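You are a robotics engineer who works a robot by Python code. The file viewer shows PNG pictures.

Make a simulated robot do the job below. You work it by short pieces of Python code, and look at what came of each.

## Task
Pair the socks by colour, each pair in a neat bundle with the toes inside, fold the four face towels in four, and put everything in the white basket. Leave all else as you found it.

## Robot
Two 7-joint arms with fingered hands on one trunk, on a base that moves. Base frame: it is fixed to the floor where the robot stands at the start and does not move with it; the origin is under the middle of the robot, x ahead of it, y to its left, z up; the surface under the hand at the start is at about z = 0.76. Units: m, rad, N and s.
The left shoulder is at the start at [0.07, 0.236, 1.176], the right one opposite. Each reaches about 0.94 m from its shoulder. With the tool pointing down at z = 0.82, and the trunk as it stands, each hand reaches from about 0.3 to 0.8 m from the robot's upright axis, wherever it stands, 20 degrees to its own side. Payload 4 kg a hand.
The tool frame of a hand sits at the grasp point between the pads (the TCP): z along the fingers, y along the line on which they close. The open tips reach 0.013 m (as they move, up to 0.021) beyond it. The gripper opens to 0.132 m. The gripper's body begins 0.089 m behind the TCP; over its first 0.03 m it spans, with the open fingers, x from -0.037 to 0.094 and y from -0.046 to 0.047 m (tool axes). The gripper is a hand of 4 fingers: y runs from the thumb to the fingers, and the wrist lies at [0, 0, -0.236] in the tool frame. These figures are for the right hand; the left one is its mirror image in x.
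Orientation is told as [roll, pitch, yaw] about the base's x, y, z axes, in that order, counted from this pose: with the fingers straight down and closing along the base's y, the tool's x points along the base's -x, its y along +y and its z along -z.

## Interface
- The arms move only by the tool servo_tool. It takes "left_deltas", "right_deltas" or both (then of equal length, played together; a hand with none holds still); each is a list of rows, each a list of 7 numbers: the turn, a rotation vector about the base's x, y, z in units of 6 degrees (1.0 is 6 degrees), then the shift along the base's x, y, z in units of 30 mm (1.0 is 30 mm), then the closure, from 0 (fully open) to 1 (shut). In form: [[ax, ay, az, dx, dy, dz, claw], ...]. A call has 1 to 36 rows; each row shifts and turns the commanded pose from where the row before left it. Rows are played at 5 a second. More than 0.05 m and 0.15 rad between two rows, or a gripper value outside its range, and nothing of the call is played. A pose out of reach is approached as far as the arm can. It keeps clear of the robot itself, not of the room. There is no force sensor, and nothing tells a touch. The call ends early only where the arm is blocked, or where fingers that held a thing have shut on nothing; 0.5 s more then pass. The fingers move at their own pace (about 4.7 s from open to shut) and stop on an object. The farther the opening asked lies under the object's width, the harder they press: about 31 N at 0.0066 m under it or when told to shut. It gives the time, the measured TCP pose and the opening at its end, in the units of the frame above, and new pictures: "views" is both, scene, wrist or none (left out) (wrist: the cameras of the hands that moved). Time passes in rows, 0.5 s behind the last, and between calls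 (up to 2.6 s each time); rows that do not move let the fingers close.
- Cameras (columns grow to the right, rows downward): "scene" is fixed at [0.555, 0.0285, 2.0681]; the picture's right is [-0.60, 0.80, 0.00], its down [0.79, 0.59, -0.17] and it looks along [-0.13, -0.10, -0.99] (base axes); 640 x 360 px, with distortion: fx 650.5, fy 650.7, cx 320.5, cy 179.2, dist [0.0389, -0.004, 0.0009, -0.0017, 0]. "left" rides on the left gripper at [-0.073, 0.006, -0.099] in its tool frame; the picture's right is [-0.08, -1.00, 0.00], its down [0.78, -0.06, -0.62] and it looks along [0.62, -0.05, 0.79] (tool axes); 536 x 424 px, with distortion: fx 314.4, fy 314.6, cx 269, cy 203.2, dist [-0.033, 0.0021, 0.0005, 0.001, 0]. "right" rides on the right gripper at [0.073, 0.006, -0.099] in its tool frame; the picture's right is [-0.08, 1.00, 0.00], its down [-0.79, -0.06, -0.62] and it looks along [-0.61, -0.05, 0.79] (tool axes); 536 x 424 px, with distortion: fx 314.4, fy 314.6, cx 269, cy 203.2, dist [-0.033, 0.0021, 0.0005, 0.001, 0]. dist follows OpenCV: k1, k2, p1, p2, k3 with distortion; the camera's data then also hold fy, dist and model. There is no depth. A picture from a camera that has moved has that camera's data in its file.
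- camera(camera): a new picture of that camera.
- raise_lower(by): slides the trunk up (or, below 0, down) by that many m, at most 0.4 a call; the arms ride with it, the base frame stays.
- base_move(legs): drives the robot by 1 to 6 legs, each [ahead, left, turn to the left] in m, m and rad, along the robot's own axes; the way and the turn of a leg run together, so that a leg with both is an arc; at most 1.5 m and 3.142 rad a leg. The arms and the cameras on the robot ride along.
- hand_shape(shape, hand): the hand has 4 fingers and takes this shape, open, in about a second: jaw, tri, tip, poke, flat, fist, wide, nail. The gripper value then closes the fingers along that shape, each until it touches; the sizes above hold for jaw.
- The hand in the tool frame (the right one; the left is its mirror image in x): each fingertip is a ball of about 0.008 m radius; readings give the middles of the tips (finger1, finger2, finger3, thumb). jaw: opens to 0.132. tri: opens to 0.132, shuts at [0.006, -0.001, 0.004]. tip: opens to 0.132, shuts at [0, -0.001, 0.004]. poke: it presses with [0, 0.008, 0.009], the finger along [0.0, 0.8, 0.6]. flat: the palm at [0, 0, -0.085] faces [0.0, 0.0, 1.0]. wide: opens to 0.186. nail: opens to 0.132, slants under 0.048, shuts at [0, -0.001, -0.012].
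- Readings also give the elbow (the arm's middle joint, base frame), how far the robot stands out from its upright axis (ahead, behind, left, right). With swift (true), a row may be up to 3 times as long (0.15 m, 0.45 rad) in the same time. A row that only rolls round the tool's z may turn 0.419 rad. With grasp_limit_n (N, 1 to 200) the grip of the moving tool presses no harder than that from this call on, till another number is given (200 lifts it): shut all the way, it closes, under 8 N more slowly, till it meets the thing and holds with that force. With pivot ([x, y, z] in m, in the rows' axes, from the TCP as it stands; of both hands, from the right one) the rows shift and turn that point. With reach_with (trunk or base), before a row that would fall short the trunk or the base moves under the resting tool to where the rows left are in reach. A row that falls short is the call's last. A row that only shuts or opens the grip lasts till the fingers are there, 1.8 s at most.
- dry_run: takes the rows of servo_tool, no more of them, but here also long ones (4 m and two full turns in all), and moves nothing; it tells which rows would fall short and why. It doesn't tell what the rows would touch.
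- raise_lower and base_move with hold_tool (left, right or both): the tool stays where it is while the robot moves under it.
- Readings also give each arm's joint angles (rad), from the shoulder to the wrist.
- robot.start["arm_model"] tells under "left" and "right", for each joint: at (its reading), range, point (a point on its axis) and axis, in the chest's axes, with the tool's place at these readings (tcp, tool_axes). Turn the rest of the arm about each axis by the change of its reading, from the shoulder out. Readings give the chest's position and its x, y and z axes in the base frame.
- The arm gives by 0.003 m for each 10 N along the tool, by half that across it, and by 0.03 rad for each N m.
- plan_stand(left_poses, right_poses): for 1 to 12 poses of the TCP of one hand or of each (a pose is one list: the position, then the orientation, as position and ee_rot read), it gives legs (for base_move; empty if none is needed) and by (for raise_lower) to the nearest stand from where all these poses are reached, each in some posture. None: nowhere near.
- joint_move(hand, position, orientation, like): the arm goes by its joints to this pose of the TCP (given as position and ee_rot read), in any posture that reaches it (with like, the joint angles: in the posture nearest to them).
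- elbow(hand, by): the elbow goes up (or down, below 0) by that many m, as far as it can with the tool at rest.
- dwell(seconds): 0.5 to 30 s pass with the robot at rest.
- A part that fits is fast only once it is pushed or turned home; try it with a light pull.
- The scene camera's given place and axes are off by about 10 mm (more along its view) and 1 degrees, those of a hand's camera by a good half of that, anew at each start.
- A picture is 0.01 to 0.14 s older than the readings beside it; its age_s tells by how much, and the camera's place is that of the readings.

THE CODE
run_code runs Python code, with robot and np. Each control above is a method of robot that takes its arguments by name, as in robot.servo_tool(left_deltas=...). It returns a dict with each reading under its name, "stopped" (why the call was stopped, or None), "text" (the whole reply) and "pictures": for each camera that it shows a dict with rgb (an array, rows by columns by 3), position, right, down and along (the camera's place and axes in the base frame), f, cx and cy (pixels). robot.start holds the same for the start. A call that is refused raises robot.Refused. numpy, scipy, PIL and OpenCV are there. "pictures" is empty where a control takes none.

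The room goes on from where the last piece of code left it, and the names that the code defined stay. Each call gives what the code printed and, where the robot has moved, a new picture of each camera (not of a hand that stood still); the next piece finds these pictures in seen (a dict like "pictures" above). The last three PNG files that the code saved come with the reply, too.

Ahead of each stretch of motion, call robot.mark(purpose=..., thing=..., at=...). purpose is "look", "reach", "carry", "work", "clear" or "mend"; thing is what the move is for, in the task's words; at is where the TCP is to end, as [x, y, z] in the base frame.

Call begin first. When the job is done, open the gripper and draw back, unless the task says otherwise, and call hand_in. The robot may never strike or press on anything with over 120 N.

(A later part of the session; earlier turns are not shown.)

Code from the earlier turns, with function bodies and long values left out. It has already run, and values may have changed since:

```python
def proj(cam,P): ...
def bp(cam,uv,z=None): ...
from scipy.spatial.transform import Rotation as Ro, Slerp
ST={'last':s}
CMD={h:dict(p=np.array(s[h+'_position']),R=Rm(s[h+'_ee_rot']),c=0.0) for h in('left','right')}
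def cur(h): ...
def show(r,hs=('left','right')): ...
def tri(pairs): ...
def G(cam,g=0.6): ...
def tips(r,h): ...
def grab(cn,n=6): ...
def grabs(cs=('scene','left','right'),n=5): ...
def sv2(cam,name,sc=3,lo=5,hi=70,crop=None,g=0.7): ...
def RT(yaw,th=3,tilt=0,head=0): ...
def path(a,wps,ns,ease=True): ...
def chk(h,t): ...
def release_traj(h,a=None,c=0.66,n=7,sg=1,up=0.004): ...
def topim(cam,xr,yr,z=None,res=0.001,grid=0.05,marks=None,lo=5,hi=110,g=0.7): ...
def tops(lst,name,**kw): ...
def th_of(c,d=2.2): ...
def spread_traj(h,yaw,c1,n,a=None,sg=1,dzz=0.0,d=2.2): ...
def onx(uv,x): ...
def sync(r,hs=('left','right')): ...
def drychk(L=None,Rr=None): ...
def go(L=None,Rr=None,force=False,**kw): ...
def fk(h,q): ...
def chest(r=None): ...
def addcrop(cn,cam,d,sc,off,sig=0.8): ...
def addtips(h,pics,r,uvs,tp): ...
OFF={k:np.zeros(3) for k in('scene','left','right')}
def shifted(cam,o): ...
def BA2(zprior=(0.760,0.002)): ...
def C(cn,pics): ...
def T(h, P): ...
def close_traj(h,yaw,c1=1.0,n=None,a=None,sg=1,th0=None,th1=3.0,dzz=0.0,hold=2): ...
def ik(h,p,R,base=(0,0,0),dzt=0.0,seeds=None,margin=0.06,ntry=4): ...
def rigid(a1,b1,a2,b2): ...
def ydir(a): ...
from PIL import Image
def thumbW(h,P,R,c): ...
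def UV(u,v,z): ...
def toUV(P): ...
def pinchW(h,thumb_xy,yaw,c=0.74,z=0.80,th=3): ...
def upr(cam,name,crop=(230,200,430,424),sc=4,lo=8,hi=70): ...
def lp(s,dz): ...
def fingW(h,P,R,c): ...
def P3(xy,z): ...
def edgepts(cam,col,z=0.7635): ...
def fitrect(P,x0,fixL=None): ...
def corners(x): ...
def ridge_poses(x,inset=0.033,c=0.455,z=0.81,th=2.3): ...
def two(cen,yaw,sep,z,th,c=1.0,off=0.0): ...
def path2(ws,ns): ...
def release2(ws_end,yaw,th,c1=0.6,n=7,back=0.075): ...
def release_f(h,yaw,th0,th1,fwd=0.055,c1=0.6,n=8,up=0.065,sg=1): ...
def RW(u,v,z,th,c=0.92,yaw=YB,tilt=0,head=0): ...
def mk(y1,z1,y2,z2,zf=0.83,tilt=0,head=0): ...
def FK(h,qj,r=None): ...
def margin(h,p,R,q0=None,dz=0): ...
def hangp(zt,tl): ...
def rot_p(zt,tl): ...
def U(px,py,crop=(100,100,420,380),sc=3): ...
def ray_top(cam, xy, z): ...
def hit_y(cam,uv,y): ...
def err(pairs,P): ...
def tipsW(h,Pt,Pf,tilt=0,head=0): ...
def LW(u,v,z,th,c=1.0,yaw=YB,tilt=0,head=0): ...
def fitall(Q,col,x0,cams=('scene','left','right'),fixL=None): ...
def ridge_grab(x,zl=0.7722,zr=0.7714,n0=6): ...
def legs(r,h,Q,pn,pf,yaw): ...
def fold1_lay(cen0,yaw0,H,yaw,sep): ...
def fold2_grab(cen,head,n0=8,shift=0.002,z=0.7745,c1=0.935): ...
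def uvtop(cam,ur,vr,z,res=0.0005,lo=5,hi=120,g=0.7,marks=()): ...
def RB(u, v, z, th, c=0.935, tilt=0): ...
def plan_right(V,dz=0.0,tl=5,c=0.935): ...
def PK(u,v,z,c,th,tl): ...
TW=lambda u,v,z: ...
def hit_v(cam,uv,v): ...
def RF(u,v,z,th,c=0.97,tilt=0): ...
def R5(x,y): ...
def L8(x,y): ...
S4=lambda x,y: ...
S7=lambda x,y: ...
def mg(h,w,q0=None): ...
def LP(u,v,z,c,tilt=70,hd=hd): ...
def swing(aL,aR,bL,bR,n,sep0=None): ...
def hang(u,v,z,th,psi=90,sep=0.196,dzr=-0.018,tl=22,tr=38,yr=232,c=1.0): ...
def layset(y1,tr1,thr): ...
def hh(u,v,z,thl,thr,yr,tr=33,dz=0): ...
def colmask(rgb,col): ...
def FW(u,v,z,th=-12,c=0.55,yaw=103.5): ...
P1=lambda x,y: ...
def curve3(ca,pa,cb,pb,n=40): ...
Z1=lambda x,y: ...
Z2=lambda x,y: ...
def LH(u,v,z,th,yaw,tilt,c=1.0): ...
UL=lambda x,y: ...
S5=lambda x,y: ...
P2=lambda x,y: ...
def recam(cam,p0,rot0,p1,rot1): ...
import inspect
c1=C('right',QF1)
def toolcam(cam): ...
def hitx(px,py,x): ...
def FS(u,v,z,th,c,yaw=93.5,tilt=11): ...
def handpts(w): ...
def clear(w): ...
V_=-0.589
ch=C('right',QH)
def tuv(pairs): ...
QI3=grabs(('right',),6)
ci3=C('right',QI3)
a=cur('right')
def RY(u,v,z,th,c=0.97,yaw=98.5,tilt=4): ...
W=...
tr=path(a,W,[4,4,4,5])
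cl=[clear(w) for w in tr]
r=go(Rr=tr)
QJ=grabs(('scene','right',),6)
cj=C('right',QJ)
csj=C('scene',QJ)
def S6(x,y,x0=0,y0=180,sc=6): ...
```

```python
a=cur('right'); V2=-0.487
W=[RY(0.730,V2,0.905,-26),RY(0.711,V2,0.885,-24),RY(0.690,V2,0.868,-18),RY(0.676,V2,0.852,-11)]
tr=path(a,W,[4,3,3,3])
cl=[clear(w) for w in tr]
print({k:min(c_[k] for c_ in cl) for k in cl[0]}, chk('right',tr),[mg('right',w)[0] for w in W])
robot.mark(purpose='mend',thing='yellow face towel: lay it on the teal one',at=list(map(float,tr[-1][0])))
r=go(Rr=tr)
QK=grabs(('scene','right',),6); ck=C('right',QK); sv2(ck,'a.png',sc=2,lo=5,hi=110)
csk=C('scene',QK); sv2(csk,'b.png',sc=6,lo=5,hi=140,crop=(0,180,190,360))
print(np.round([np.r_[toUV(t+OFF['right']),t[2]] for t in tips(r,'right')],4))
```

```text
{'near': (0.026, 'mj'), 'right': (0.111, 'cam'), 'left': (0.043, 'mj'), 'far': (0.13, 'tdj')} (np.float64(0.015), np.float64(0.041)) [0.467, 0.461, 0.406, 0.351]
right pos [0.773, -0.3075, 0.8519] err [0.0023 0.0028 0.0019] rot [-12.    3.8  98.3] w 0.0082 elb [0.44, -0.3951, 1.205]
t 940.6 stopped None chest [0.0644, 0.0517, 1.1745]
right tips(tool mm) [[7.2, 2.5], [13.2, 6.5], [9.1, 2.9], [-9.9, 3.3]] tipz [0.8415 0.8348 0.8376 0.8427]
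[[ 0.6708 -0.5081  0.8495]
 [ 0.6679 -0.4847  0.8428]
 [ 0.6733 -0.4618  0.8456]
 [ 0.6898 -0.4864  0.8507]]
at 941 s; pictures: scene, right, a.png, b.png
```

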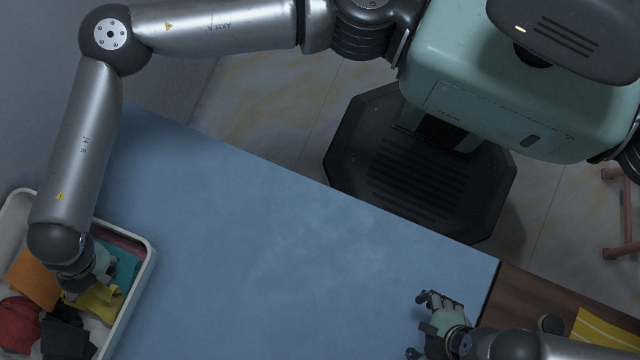

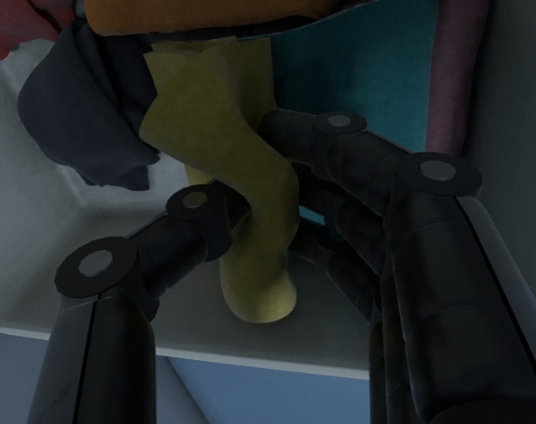

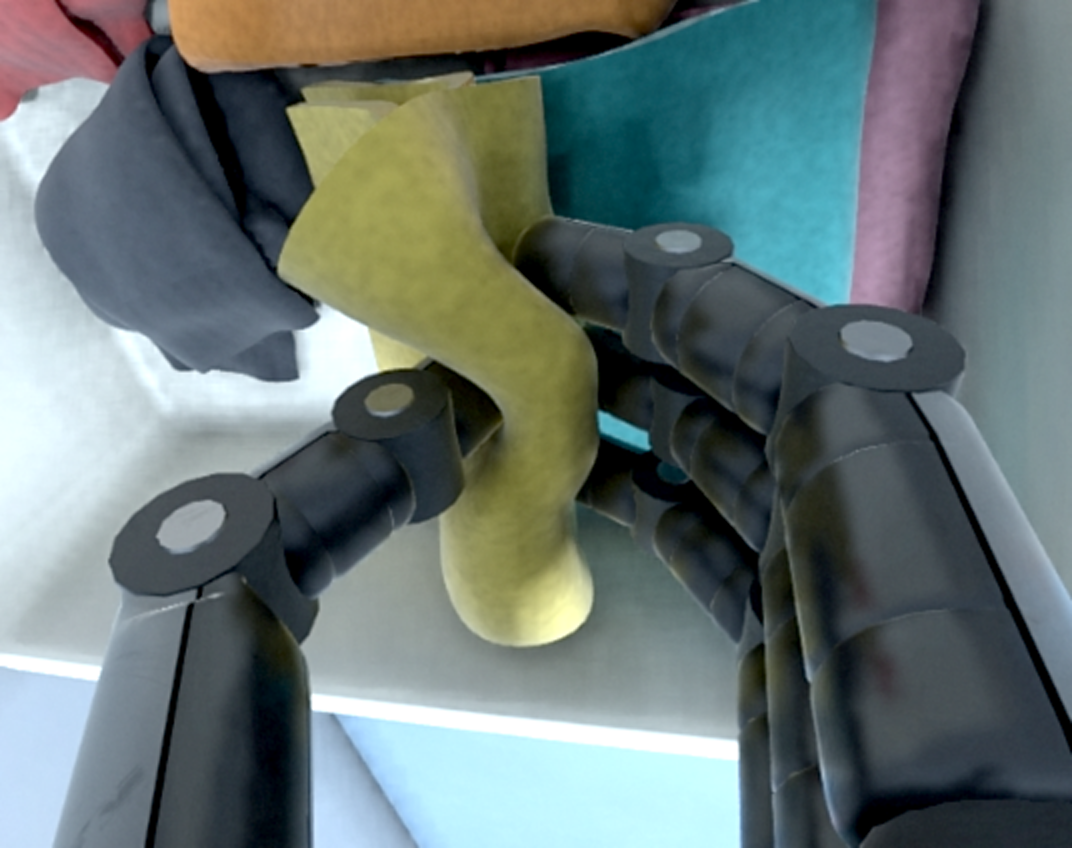

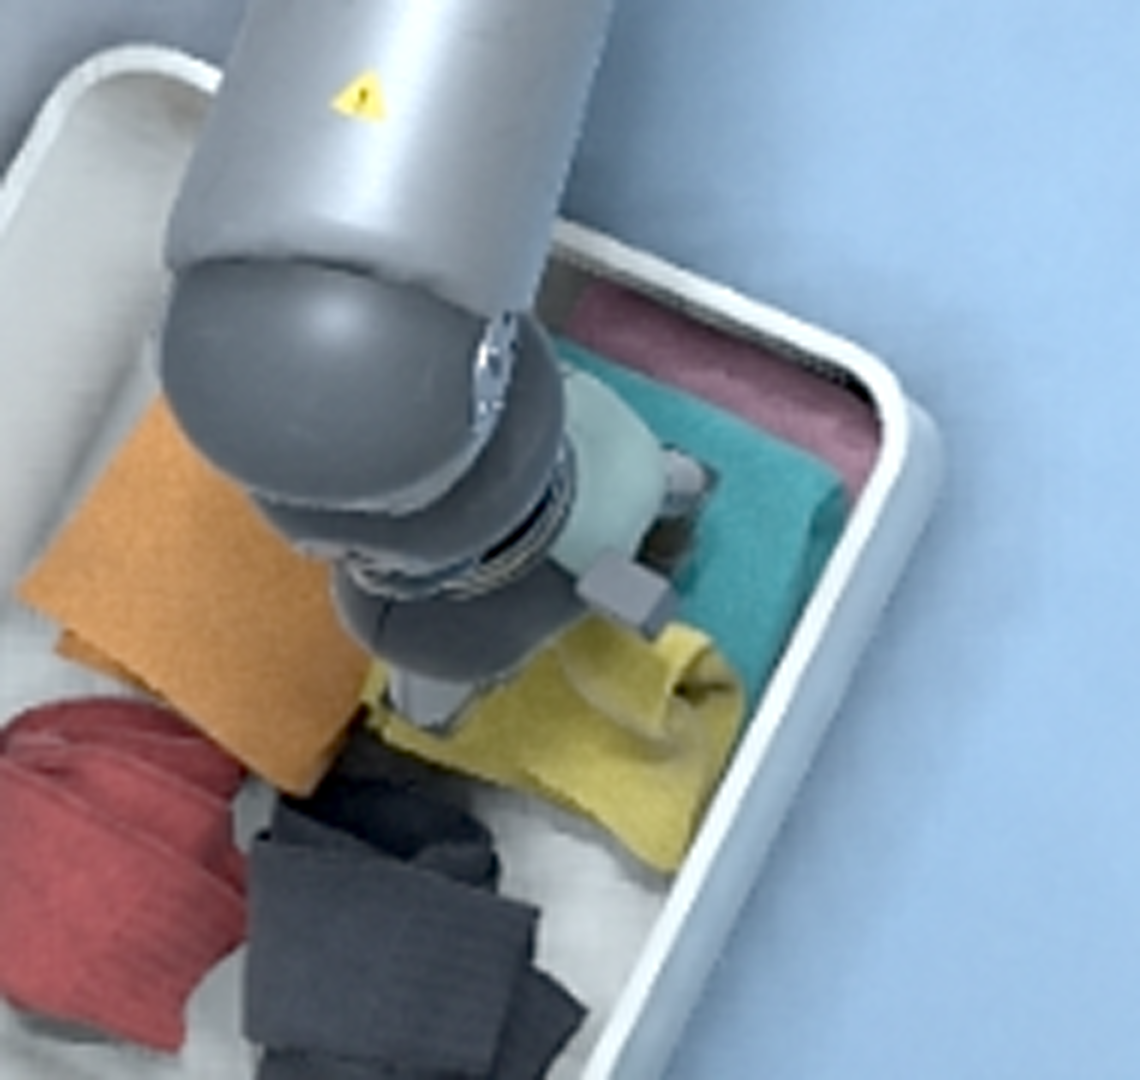

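```python
print('corners',np.round(toUV(bp(ck,[P2(287,107)],0.805)[0]),3),np.round(toUV(bp(ck,[P2(302,90)],0.797)[0]),3),'tube end',np.round(toUV(bp(csk,[S6(668,872)],0.805)[0]),3))
a=cur('right'); Vf=V2+0.001
def FT(u,z,th,c): return FS(u,Vf,z,th,c,yaw=99.5,tilt=3)
W=[RY(0.666,V2,0.838,-11),FT(0.645,0.828,-12,0.66),FT(0.627,0.826,-13,0.33),FT(0.610,0.828,-10,0.0)]
tr=path(a,W,[3,7,7,7]); tr+=[tr[-1]]
cl=[clear(w) for w in tr]
print({k:min(c_[k] for c_ in cl) for k in cl[0]}, chk('right',tr),[mg('right',w)[0] for w in W])
print([np.round(q[1:4],3).tolist() for w in W for q in handpts(w) if q[0]=='ttip'])
robot.mark(purpose='mend',thing='yellow face towel: let go of its fold',at=list(map(float,tr[-1][0])))
r=go(Rr=tr)
QL=grabs(('scene','right',),6); cl_=C('right',QL); sv2(cl_,'a.png',sc=2,lo=5,hi=110)
csl=C('scene',QL); sv2(csl,'b.png',sc=6,lo=5,hi=140,crop=(0,180,190,360))
print(np.round([np.r_[toUV(t+OFF['right']),t[2]] for t in tips(r,'right')],4))
```

```text
corners [ 0.742 -0.536] [ 0.742 -0.539] tube end [ 0.746 -0.428]
{'near': (0.004, 'dj'), 'right': (0.106, 'cam'), 'left': (0.04, 'mj'), 'far': (0.113, 'ttip')} (np.float64(0.008), np.float64(0.007)) [0.364, 0.38, 0.387, 0.355]
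[[0.679, -0.489, 0.836], [0.707, -0.49, 0.842], [0.731, -0.493, 0.851], [0.758, -0.496, 0.855]]
right pos [0.7794, -0.3094, 0.8455] err [0.0023 0.003  0.0013] rot [-11.1   2.8  99.4] w 0.0969 elb [0.4469, -0.3879, 1.2021]
t 946.0 stopped None chest [0.0643, 0.0515, 1.1745]
right tips(tool mm) [[60.5, 5.9], [60.4, 5.5], [60.3, 5.0], [-59.9, 4.0]] tipz [0.8212 0.8205 0.8198 0.8451]
[[ 0.6255 -0.5081  0.8292]
 [ 0.6271 -0.4853  0.8285]
 [ 0.6288 -0.462   0.8278]
 [ 0.7447 -0.4922  0.8531]]
at 946 s; pictures: scene, right, a.png, b.png
```

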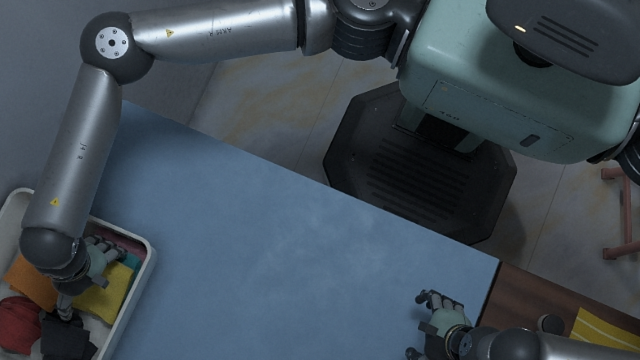

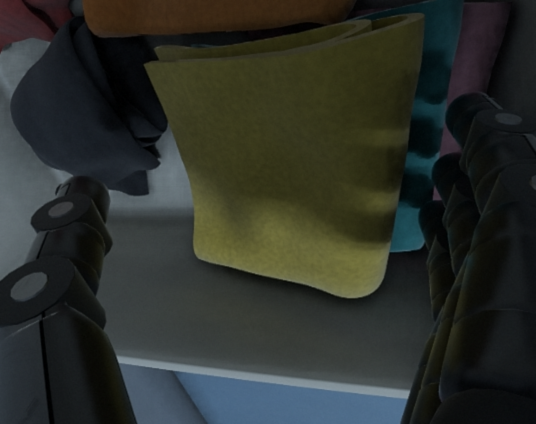

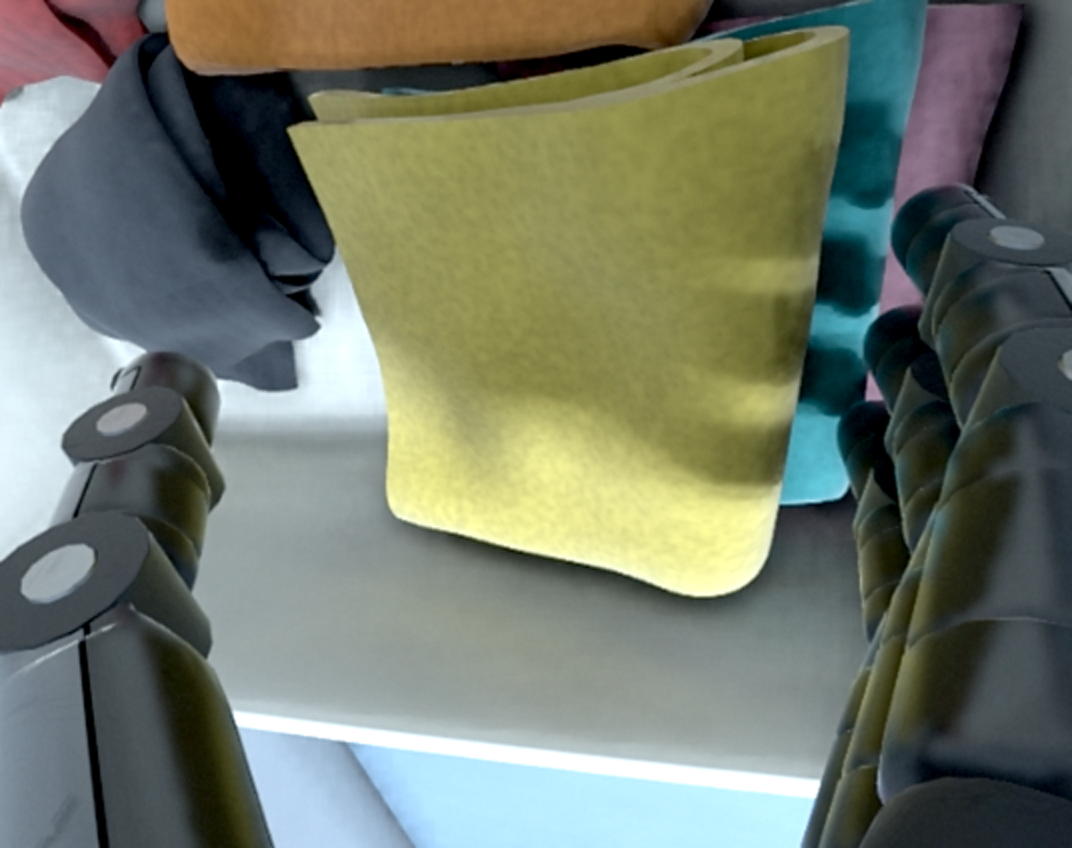

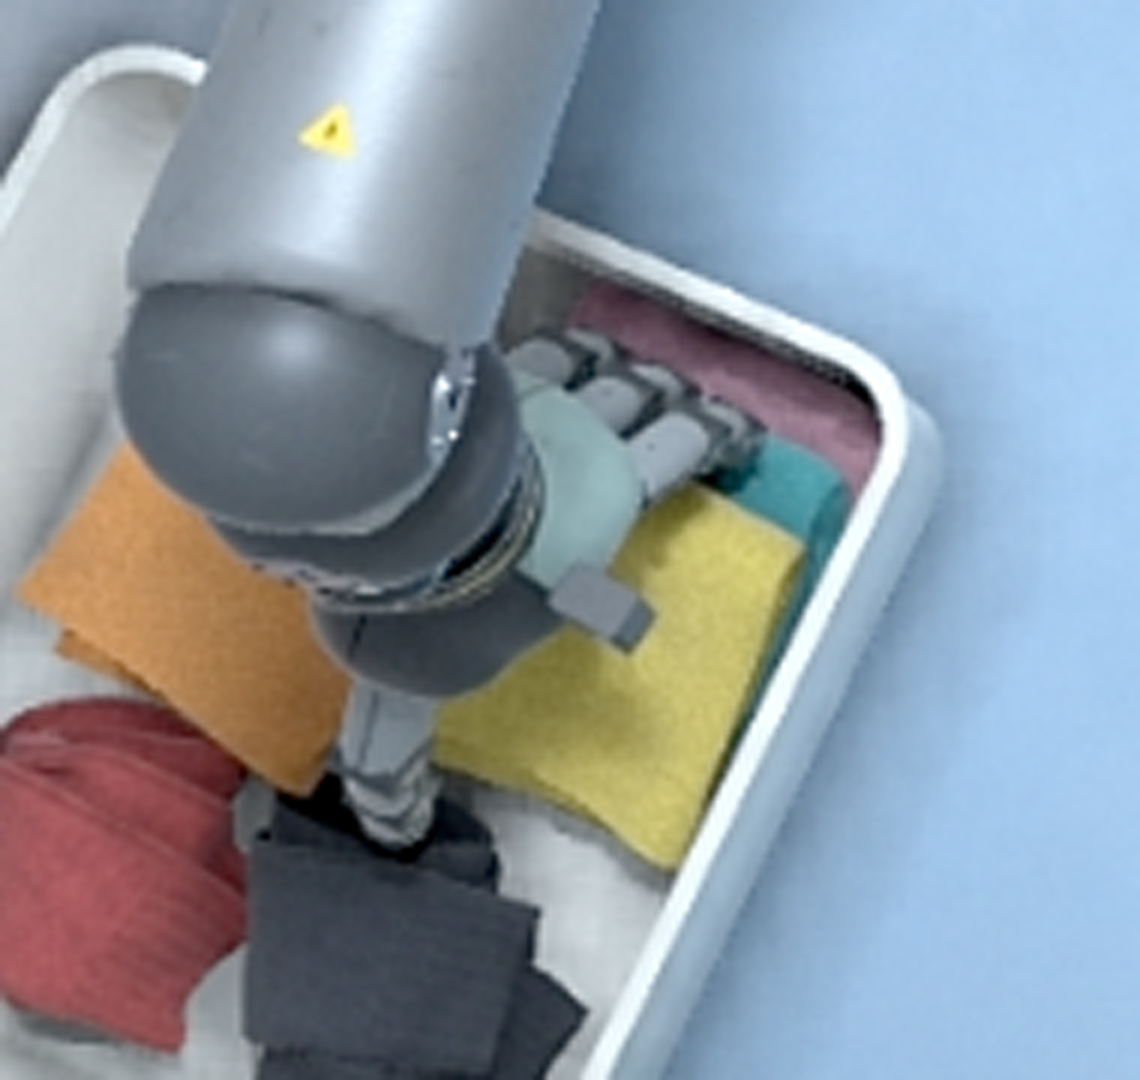

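```python
QL=grabs(('scene','right',),12); cl_=C('right',QL)
sv2(cl_,'a.png',sc=8,lo=5,hi=75,crop=(130,10,290,100))
sv2(cl_,'b.png',sc=8,lo=5,hi=75,crop=(290,0,450,90))
print(np.round(toUV(cl_['position']),3),cl_['position'][2])
for z in(0.80,0.81,0.82,0.83): print(z,[np.round(toUV(bp(cl_,[P2(*p)],z)[0]),3).tolist() for p in[(287,128),(310,95),(742,42),(848,30),(395,515),(720,596)]])
```

```text
[ 0.658 -0.552] 0.9448013512763808
0.8 [[0.748, -0.533], [0.74, -0.539], [0.646, -0.538], [0.626, -0.538], [0.756, -0.407], [0.646, -0.373]]
0.81 [[0.742, -0.535], [0.734, -0.54], [0.646, -0.539], [0.628, -0.539], [0.749, -0.417], [0.647, -0.386]]
0.82 [[0.736, -0.536], [0.729, -0.541], [0.647, -0.54], [0.631, -0.54], [0.743, -0.427], [0.648, -0.398]]
0.83 [[0.73, -0.537], [0.723, -0.542], [0.648, -0.541], [0.633, -0.541], [0.736, -0.437], [0.648, -0.411]]
at 946 s; pictures: a.png, b.png
```

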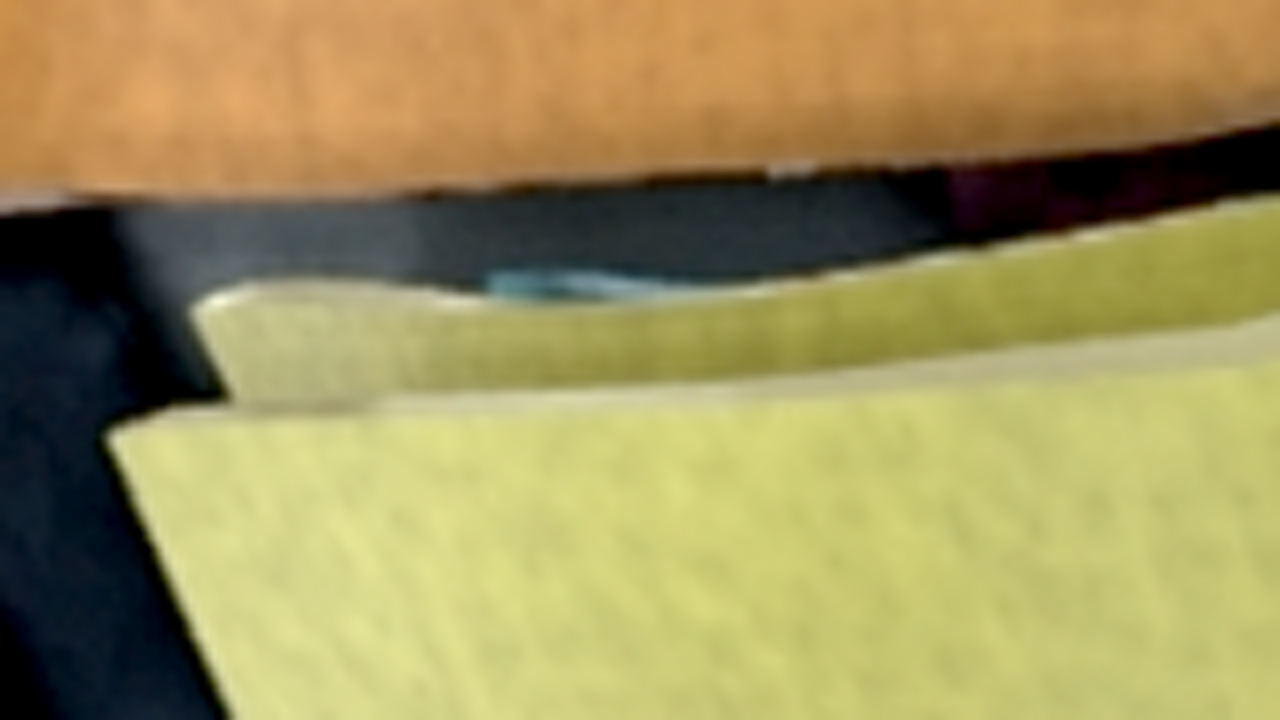

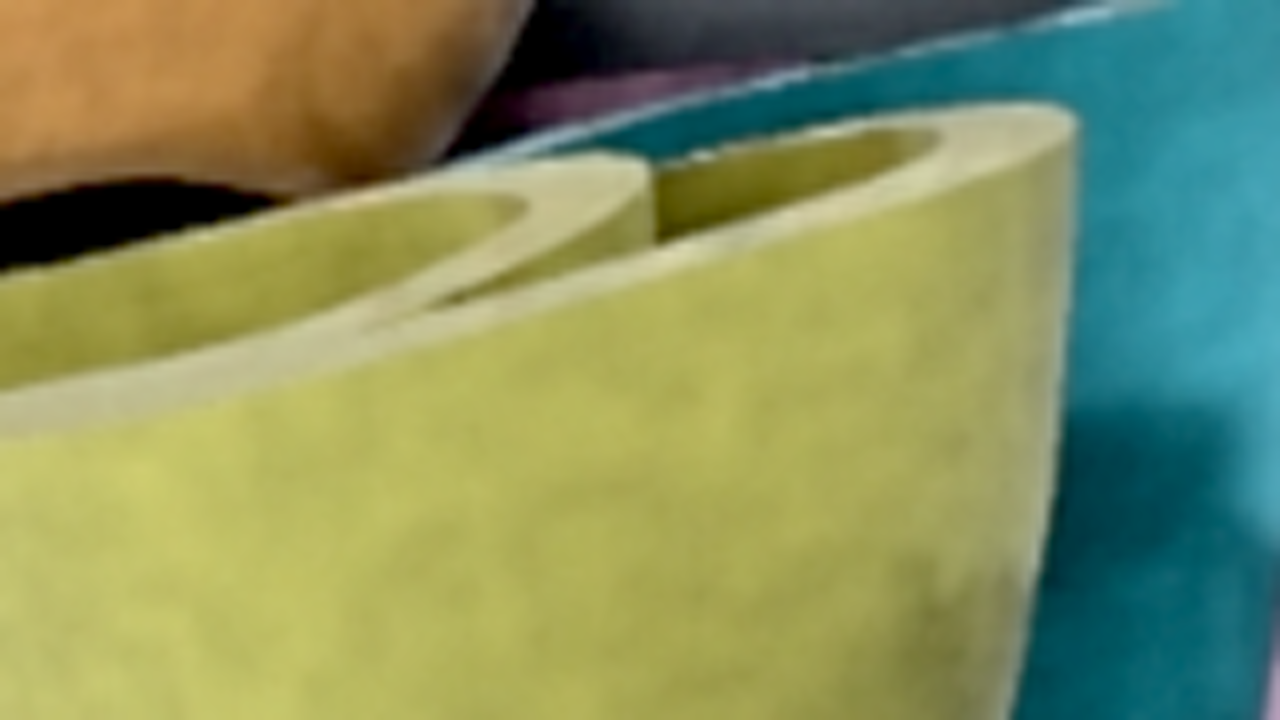

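```python
def TW(ut,vt,zt,uf,vf,zf,tilt=14): return tipsW('right',UV(ut,vt,zt),UV(uf,vf,zf),tilt=tilt,head=-76.5)
for tl in(12,15,18):
  for w in [TW(0.762,-0.610,0.779,0.627,-0.598,0.781,tl),TW(0.738,-0.608,0.779,0.627,-0.598,0.781,tl),TW(0.730,-0.608,0.786,0.627,-0.598,0.781,tl),TW(0.738,-0.608,0.779,0.610,-0.596,0.781,tl)]:
    print(tl,round(w[2],2),mg('right',w),clear(w))
```

```text
12 0.11 (-0.358, [1.46, 0.5, -2.92, 0.26, -0.78, 1.03, -1.14], 0.0) {'near': (0.019, 'dj'), 'right': (0.006, 'cam'), 'left': (0.137, 'palm'), 'far': (0.094, 'tdj')}
12 0.29 (-0.232, [1.48, 0.51, -2.8, 0.3, -0.94, 0.92, -1.29], 0.0) {'near': (0.013, 'dj'), 'right': (0.007, 'cam'), 'left': (0.136, 'palm'), 'far': (0.113, 'tdj')}
12 0.35 (0.278, [1.51, 0.62, -2.29, 0.35, -1.19, 0.47, -1.58], 0.0) {'near': (0.009, 'dj'), 'right': (0.007, 'cam'), 'left': (0.136, 'palm'), 'far': (0.121, 'tdj')}
12 0.16 (-0.07, [1.49, 0.54, -2.64, 0.31, -1.07, 0.78, -1.43], 0.0) {'near': (-0.0, 'dj'), 'right': (0.008, 'cam'), 'left': (0.135, 'palm'), 'far': (0.116, 'tdj')}
15 0.11 (-0.336, [1.51, 0.49, -2.9, 0.36, -0.83, 0.91, -1.14], 0.0) {'near': (0.019, 'dj'), 'right': (0.012, 'cam'), 'left': (0.13, 'palm'), 'far': (0.094, 'tdj')}
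15 0.29 (-0.179, [1.45, 0.49, -2.74, 0.23, -1.03, 0.86, -1.36], 0.0) {'near': (0.013, 'dj'), 'right': (0.013, 'cam'), 'left': (0.129, 'palm'), 'far': (0.112, 'tdj')}
15 0.35 (0.29, [1.56, 0.67, -2.28, 0.49, -1.18, 0.35, -1.5], 0.0) {'near': (0.01, 'dj'), 'right': (0.013, 'cam'), 'left': (0.128, 'palm'), 'far': (0.12, 'tdj')}
15 0.16 (0.028, [1.47, 0.53, -2.54, 0.27, -1.15, 0.66, -1.5], 0.0) {'near': (0.0, 'dj'), 'right': (0.014, 'cam'), 'left': (0.128, 'palm'), 'far': (0.116, 'tdj')}
18 0.11 (-0.279, [1.47, 0.46, -2.84, 0.29, -0.94, 0.86, -1.23], 0.0) {'near': (0.019, 'dj'), 'right': (0.018, 'cam'), 'left': (0.122, 'palm'), 'far': (0.094, 'tdj')}
18 0.29 (-0.1, [1.48, 0.49, -2.67, 0.3, -1.08, 0.71, -1.39], 0.0) {'near': (0.014, 'dj'), 'right': (0.019, 'cam'), 'left': (0.121, 'palm'), 'far': (0.112, 'tdj')}
18 0.35 (0.291, [1.57, 0.68, -2.27, 0.57, -1.17, 0.27, -1.45], 0.0) {'near': (0.01, 'dj'), 'right': (0.019, 'cam'), 'left': (0.12, 'palm'), 'far': (0.12, 'tdj')}
18 0.16 (0.156, [1.47, 0.53, -2.41, 0.28, -1.21, 0.49, -1.54], 0.0) {'near': (0.0, 'dj'), 'right': (0.02, 'cam'), 'left': (0.12, 'palm'), 'far': (0.116, 'tdj')}
at 946 s; pictures: none, as the robot has not moved
```

```python
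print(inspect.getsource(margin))
Wt=[TW(0.762,-0.610,0.779,0.627,-0.598,0.781,14),TW(0.738,-0.608,0.779,0.627,-0.598,0.781,14)]
for du,dv,dz in[(0,0,-0.06),(0,0,-0.09),(0,0,-0.12),(0,-0.05,0),(0,-0.08,0),(0.02,-0.05,0),(0,-0.05,-0.05)]:
    d=UV(du,dv,dz)
    print(du,dv,dz,[mg('right',(w[0]-d,w[1],w[2])) for w in Wt])
ps=robot.plan_stand(right_poses=[list(map(float,w[0]))+list(map(float,rot_of(w[1]))) for w in Wt]) if 'rot_of' in globals() else None
print(ps and ps['text'])
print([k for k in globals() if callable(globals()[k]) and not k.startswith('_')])
```

```text
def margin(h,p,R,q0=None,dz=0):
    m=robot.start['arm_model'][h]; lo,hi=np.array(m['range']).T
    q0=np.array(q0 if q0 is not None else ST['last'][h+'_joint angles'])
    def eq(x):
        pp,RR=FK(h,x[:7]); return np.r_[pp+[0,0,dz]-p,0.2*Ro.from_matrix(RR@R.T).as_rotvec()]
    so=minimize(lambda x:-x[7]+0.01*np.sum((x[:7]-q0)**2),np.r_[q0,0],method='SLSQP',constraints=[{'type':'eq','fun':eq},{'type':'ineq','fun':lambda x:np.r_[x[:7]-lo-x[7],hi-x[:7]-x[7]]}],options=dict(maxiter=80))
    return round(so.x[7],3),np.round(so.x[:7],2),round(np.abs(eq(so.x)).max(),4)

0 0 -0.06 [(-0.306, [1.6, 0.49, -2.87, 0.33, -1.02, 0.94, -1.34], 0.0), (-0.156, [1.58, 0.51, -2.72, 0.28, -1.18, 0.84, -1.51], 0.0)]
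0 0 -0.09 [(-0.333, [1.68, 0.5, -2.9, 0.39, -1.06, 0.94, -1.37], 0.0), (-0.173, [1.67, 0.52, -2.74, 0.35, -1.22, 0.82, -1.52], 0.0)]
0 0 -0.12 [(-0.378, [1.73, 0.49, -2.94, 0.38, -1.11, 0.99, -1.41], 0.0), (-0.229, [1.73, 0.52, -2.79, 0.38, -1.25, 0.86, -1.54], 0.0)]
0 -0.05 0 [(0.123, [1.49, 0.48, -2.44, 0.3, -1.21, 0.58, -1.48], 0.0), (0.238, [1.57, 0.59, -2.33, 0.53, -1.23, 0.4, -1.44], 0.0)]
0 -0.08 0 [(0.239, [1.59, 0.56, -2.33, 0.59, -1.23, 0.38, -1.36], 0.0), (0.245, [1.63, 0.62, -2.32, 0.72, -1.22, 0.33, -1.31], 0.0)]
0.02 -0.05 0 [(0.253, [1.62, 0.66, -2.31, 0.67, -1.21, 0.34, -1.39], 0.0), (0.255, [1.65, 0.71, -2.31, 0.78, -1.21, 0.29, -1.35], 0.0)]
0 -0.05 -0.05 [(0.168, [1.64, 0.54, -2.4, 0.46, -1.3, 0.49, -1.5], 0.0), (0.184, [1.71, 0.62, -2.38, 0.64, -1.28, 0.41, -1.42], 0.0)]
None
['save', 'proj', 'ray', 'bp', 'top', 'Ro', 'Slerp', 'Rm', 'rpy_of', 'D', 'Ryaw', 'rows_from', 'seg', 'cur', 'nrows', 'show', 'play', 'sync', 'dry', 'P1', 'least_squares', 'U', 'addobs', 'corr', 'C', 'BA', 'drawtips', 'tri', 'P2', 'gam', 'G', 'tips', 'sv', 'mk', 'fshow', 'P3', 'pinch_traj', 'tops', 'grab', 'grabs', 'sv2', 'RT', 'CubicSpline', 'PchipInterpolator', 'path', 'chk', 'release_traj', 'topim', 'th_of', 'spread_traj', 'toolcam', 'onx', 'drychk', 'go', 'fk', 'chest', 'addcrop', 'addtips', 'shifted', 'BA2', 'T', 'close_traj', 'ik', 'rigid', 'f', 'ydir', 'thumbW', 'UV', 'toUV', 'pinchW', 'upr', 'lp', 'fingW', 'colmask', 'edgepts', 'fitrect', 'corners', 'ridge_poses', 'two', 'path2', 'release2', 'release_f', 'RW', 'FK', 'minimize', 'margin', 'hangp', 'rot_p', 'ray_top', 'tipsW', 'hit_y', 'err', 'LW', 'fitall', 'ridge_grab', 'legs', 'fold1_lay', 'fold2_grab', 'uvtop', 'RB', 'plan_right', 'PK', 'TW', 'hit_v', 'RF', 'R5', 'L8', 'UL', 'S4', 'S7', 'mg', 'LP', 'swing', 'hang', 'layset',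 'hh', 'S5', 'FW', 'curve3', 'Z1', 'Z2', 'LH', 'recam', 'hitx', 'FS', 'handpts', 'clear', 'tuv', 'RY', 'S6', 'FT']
at 946 s; pictures: none, as the robot has not moved
```

```python
a=cur('right')
W=[FS(0.611,V2-0.003,0.865,-9,0.0,yaw=99.5,tilt=5),FS(0.620,-0.522,0.893,-7,0.05,yaw=99,tilt=13)]
tr=path(a,W,[3,4])
cl=[clear(w) for w in tr]
print({k:min(c_[k] for c_ in cl) for k in cl[0]}, chk('right',tr),[mg('right',w)[0] for w in W])
robot.mark(purpose='mend',thing='orange face towel: bring the hand over it',at=list(map(float,tr[-1][0]+UV(0,-0.06,0))))
r=go(Rr=tr)
b0=np.array(r['robot x, y, heading'])
rb=robot.base_move(legs=[[0,-0.06,0]])
b1=np.array(rb['robot x, y, heading']); print(b0,b1,rb['stopped'],rb['stands out'])
Rz=Ro.from_rotvec([0,0,b1[2]-b0[2]]).as_matrix()
for h in('left','right'):
    CMD[h]['p']=np.r_[b1[:2],0]+Rz@(CMD[h]['p']-np.r_[b0[:2],0]); CMD[h]['R']=Rz@CMD[h]['R']
ST['last']=rb; show(rb)
QM=grabs(('scene','right',),8); cm=C('right',QM); sv2(cm,'a.png',sc=2,lo=5,hi=110)
Image.fromarray(uvtop(cm,(0.57,0.82),(-0.69,-0.40),0.78,res=0.0003)).save('b.png')
```

```text
{'near': (0.005, 'dj'), 'right': (0.089, 'cam'), 'left': (0.046, 'dj'), 'far': (0.113, 'ttip')} (np.float64(0.014), np.float64(0.035)) [0.293, 0.228]
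right pos [0.7951, -0.3416, 0.9071] err [0.0027 0.0023 0.0015] rot [-8.6 12.8 99.1] w 0.1275 elb [0.4629, -0.359, 1.24]
t 948.3 stopped None chest [0.0646, 0.0514, 1.1757]
right tips(tool mm) [[70.4, 6.2], [70.8, 6.1], [70.2, 5.7], [-69.1, 4.7]] tipz [0.8879 0.883  0.8783 0.9046]
[0.0616 0.0544 0.239 ] [ 0.0743 -0.0082  0.242 ] None [0.71, 0.29, 0.48, 0.62]
left pos [0.4904, 0.1584, 0.8798] err [0.0009 0.0011 0.0008] rot [  0.   14.7 104. ] w 0.0734 elb [0.3291, 0.4728, 1.2622]
right pos [0.8098, -0.4, 0.9071] err [0.0035 0.0043 0.0015] rot [-8.6 12.8 99.2] w 0.1258 elb [0.4778, -0.4181, 1.2403]
t 949.8 stopped None chest [0.079, -0.0082, 1.1758]
at 950 s; pictures: scene, right, left, a.png, b.png
```

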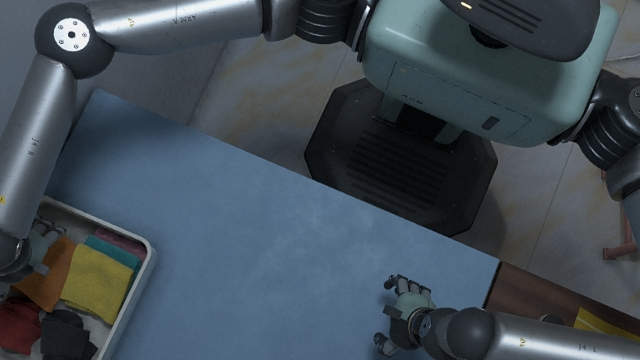

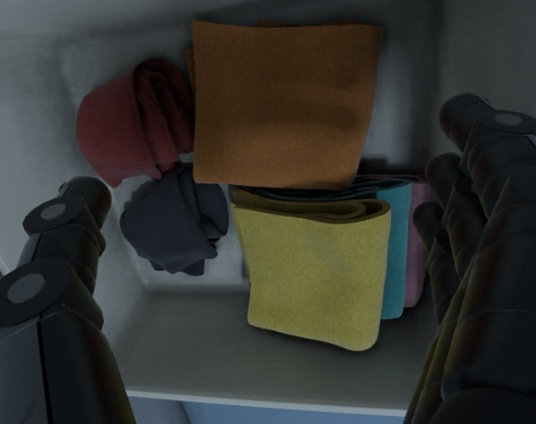

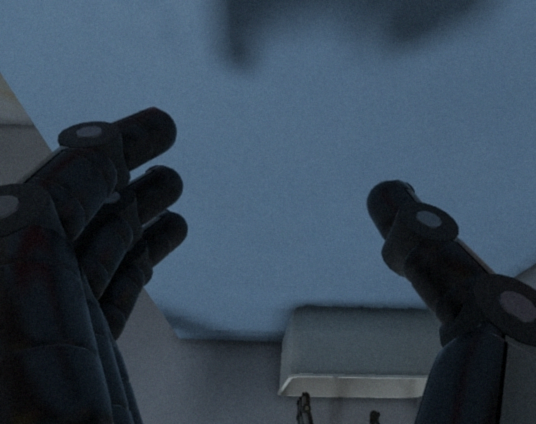

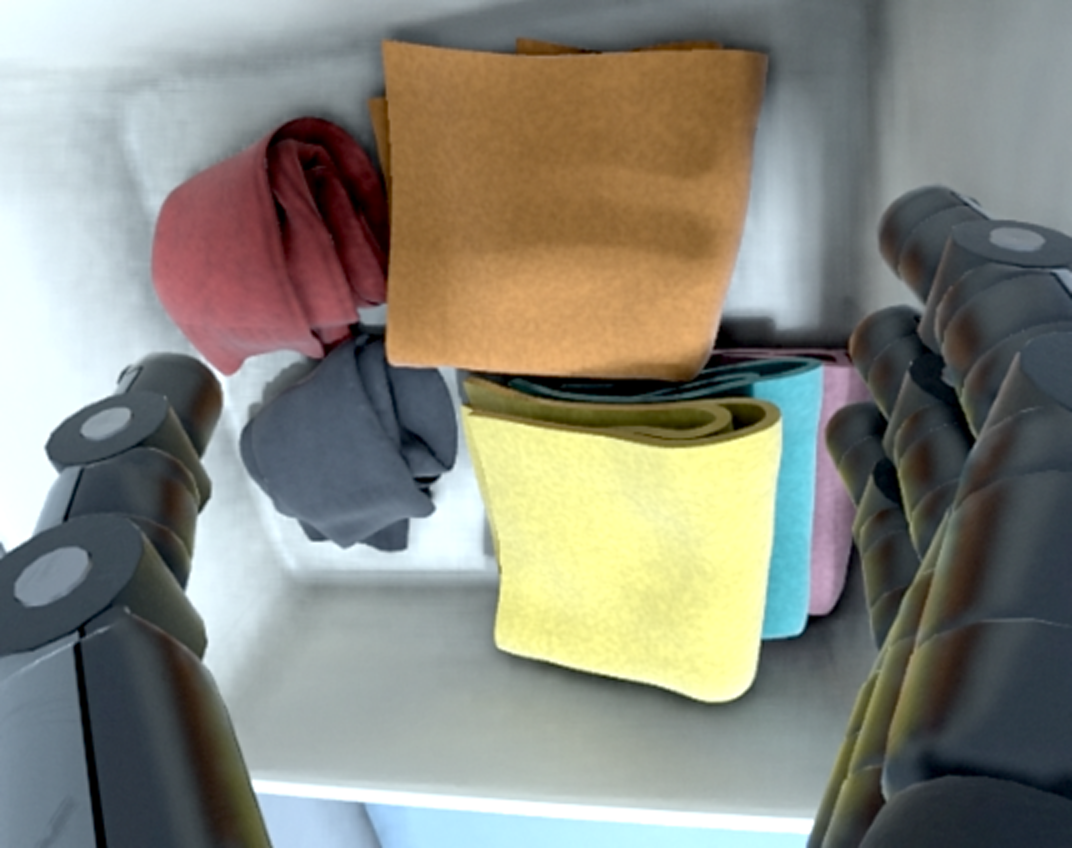

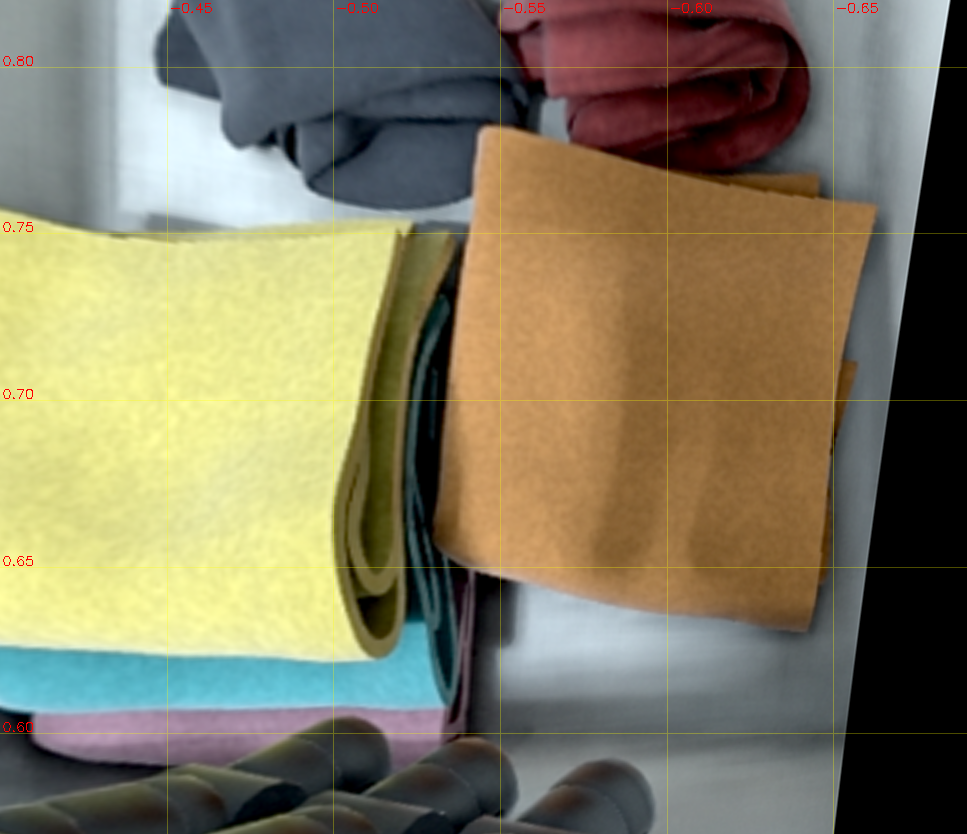

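```python
csm=C('scene',QM)
# static features: black bundle corner & red corner, old pictures vs new
for nm,pp in [('black corner',[(ch,(466,577)),(c1,(383,495))]),('red tip',[(ch,(262,436)),(c1,(186,363))]),('teal far-left',[(c1,(463,583)),(ch,(547,685))])]:
    P=tri([(c_,P2(*p)) for c_,p in pp]); print(nm,np.round(np.r_[toUV(P),P[2]],4),'-> px in new',np.round(proj(cm,P)*2+0.5,1))
sv2(cm,'a.png',sc=6,lo=5,hi=80,crop=(160,0,400,210))
sv2(csm,'b.png',sc=8,lo=5,hi=140,crop=(0,210,150,360))
for z in(0.77,0.78,0.79,0.80): print(z,[np.round(toUV(bp(cm,[P2(*p)],z)[0]),3).tolist() for p in[(384,41),(369,98),(517,39),(722,43),(767,56),(388,360),(700,376),(388,200),(748,200)]])
```

```text
black corner [ 0.7806 -0.4631  0.7673] -> px in new [435.8 507.7]
red tip [ 0.8585 -0.5413  0.774 ] -> px in new [240.5 375.1]
teal far-left [ 0.7407 -0.4259  0.7898] -> px in new [516.2 598.8]
0.77 [[0.761, -0.664], [0.771, -0.646], [0.713, -0.658], [0.644, -0.648], [0.629, -0.642], [0.787, -0.543], [0.653, -0.527], [0.772, -0.609], [0.635, -0.596]]
0.78 [[0.758, -0.663], [0.767, -0.646], [0.711, -0.657], [0.645, -0.647], [0.631, -0.642], [0.782, -0.546], [0.654, -0.531], [0.768, -0.61], [0.636, -0.597]]
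0.79 [[0.754, -0.661], [0.763, -0.645], [0.71, -0.656], [0.646, -0.646], [0.632, -0.641], [0.777, -0.55], [0.654, -0.536], [0.764, -0.611], [0.638, -0.598]]
0.8 [[0.75, -0.66], [0.759, -0.644], [0.708, -0.654], [0.647, -0.645], [0.634, -0.64], [0.773, -0.553], [0.655, -0.54], [0.76, -0.612], [0.639, -0.6]]
at 950 s; pictures: a.png, b.png
```

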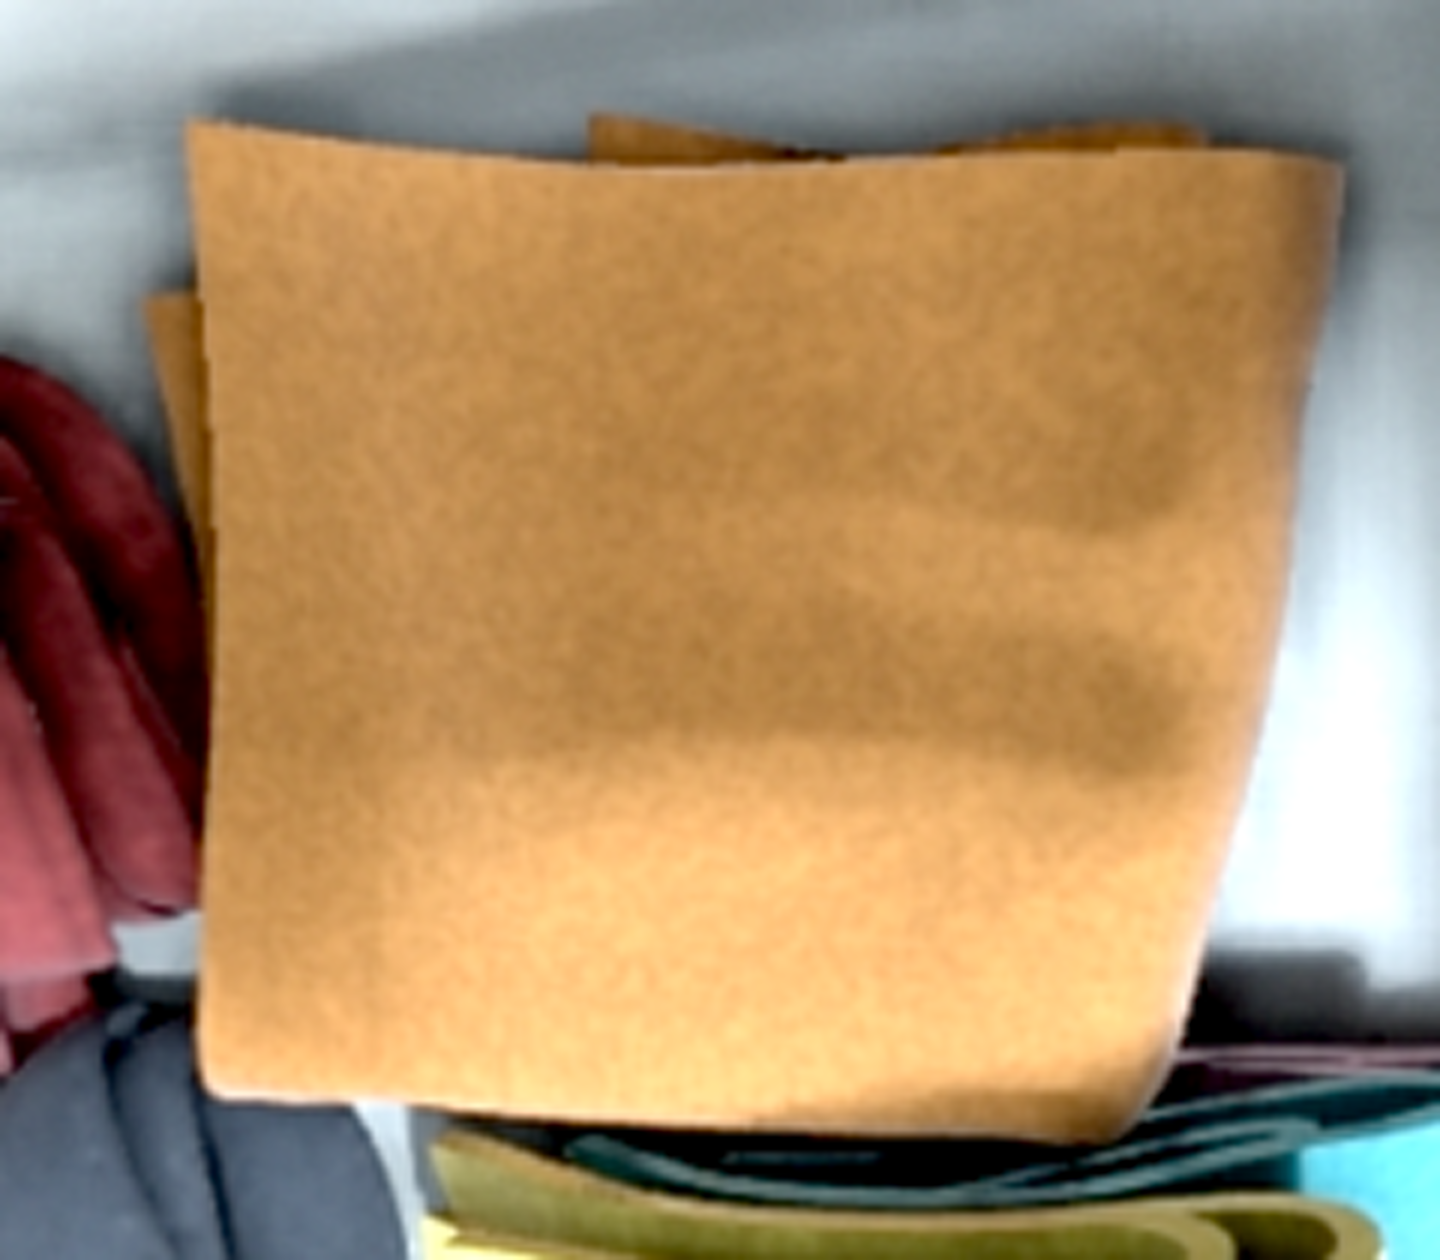

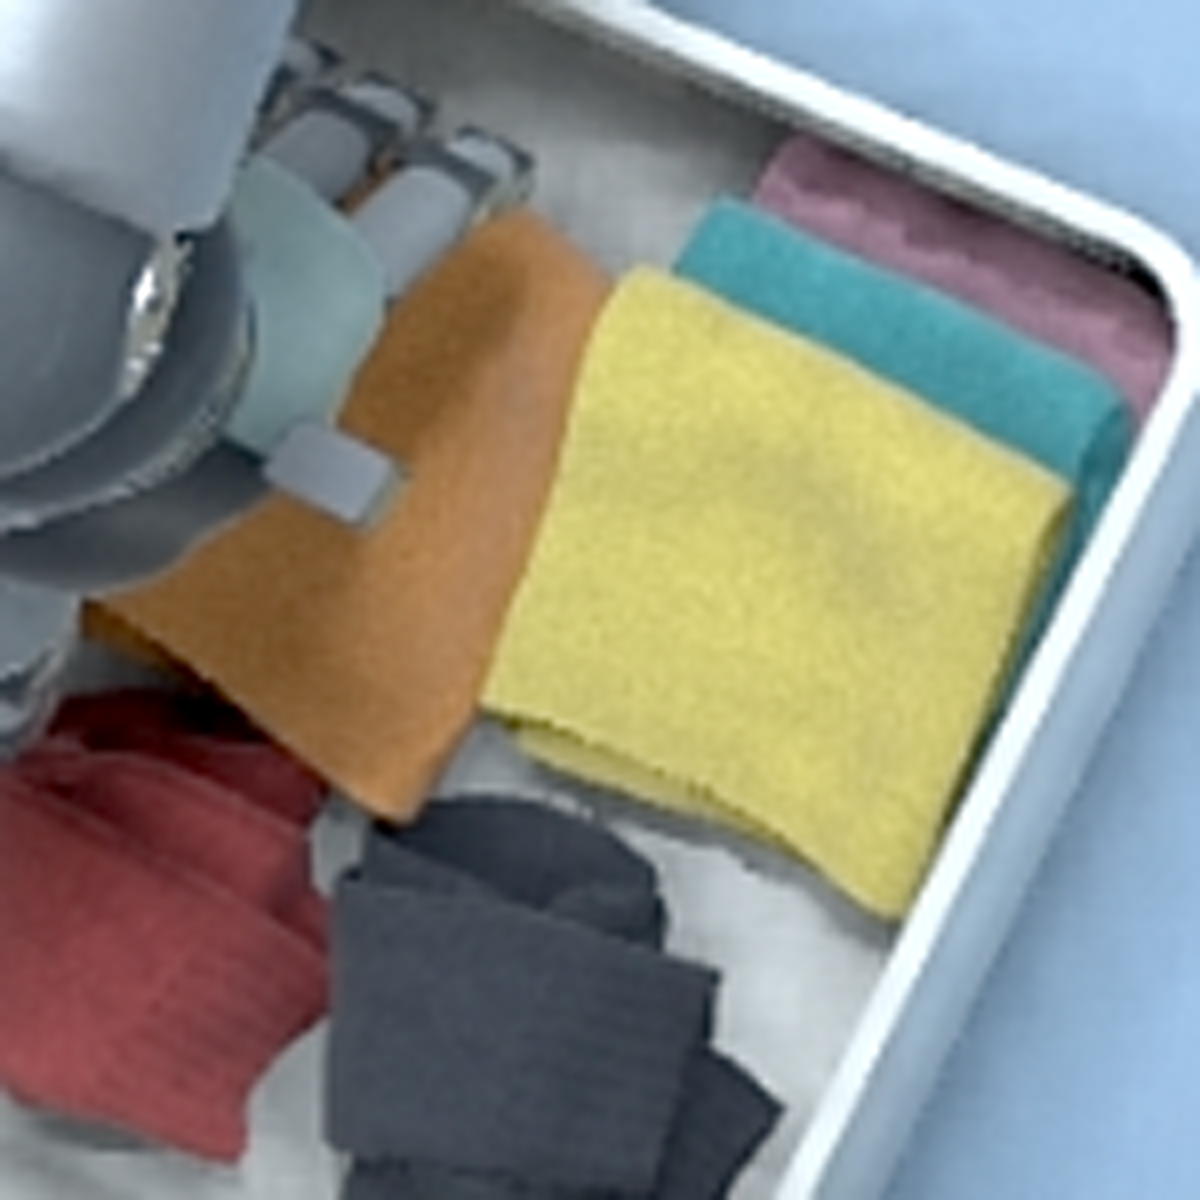

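```python
a=cur('right')
def TW2(ut,zt,uf=0.626,zf=0.781,vt=-0.611,vf=-0.598,tilt=13): return TW(ut,vt,zt,uf,vf,zf,tilt)
W=[TW2(0.757,0.835,0.620,0.832),TW2(0.759,0.795,0.624,0.797),TW2(0.759,0.7775)]
tr=path(a,W,[5,3,3])
cl=[clear(w) for w in tr]
print({k:min(c_[k] for c_ in cl) for k in cl[0]}, chk('right',tr),[mg('right',w)[0] for w in W],[round(w[2],2) for w in W])
robot.mark(purpose='mend',thing='orange face towel: thumb on the end of its long top half',at=list(map(float,tr[-1][0])))
r=go(Rr=tr)
print(r['stands out'])
QN=grabs(('right',),6); cn_=C('right',QN); sv2(cn_,'a.png',sc=2,lo=5,hi=100)
print(np.round([np.r_[toUV(t+OFF['right']),t[2]] for t in tips(r,'right')],4))
```

```text
{'near': (0.016, 'dj'), 'right': (0.007, 'cam'), 'left': (0.135, 'palm'), 'far': (0.096, 'tdj')} (np.float64(0.017), np.float64(0.031)) [0.217, 0.219, 0.164] [np.float64(0.09), np.float64(0.11), np.float64(0.12)]
right pos [0.8203, -0.4155, 0.7852] err [0.007  0.0054 0.0035] rot [ 2.5 12.8 98.1] w 0.1166 elb [0.5381, -0.285, 1.135]
t 952.5 stopped None chest [0.0783, -0.0063, 1.1758]
right tips(tool mm) [[65.5, 5.7], [66.1, 6.4], [66.3, 5.9], [-68.3, 3.0]] tipz [0.7795 0.7738 0.7691 0.7712]
[0.71, 0.29, 0.48, 0.64]
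[[ 0.6327 -0.6179  0.7875]
 [ 0.6341 -0.596   0.7818]
 [ 0.6361 -0.5729  0.7771]
 [ 0.768  -0.6085  0.7792]]
at 953 s; pictures: scene, right, a.png
```

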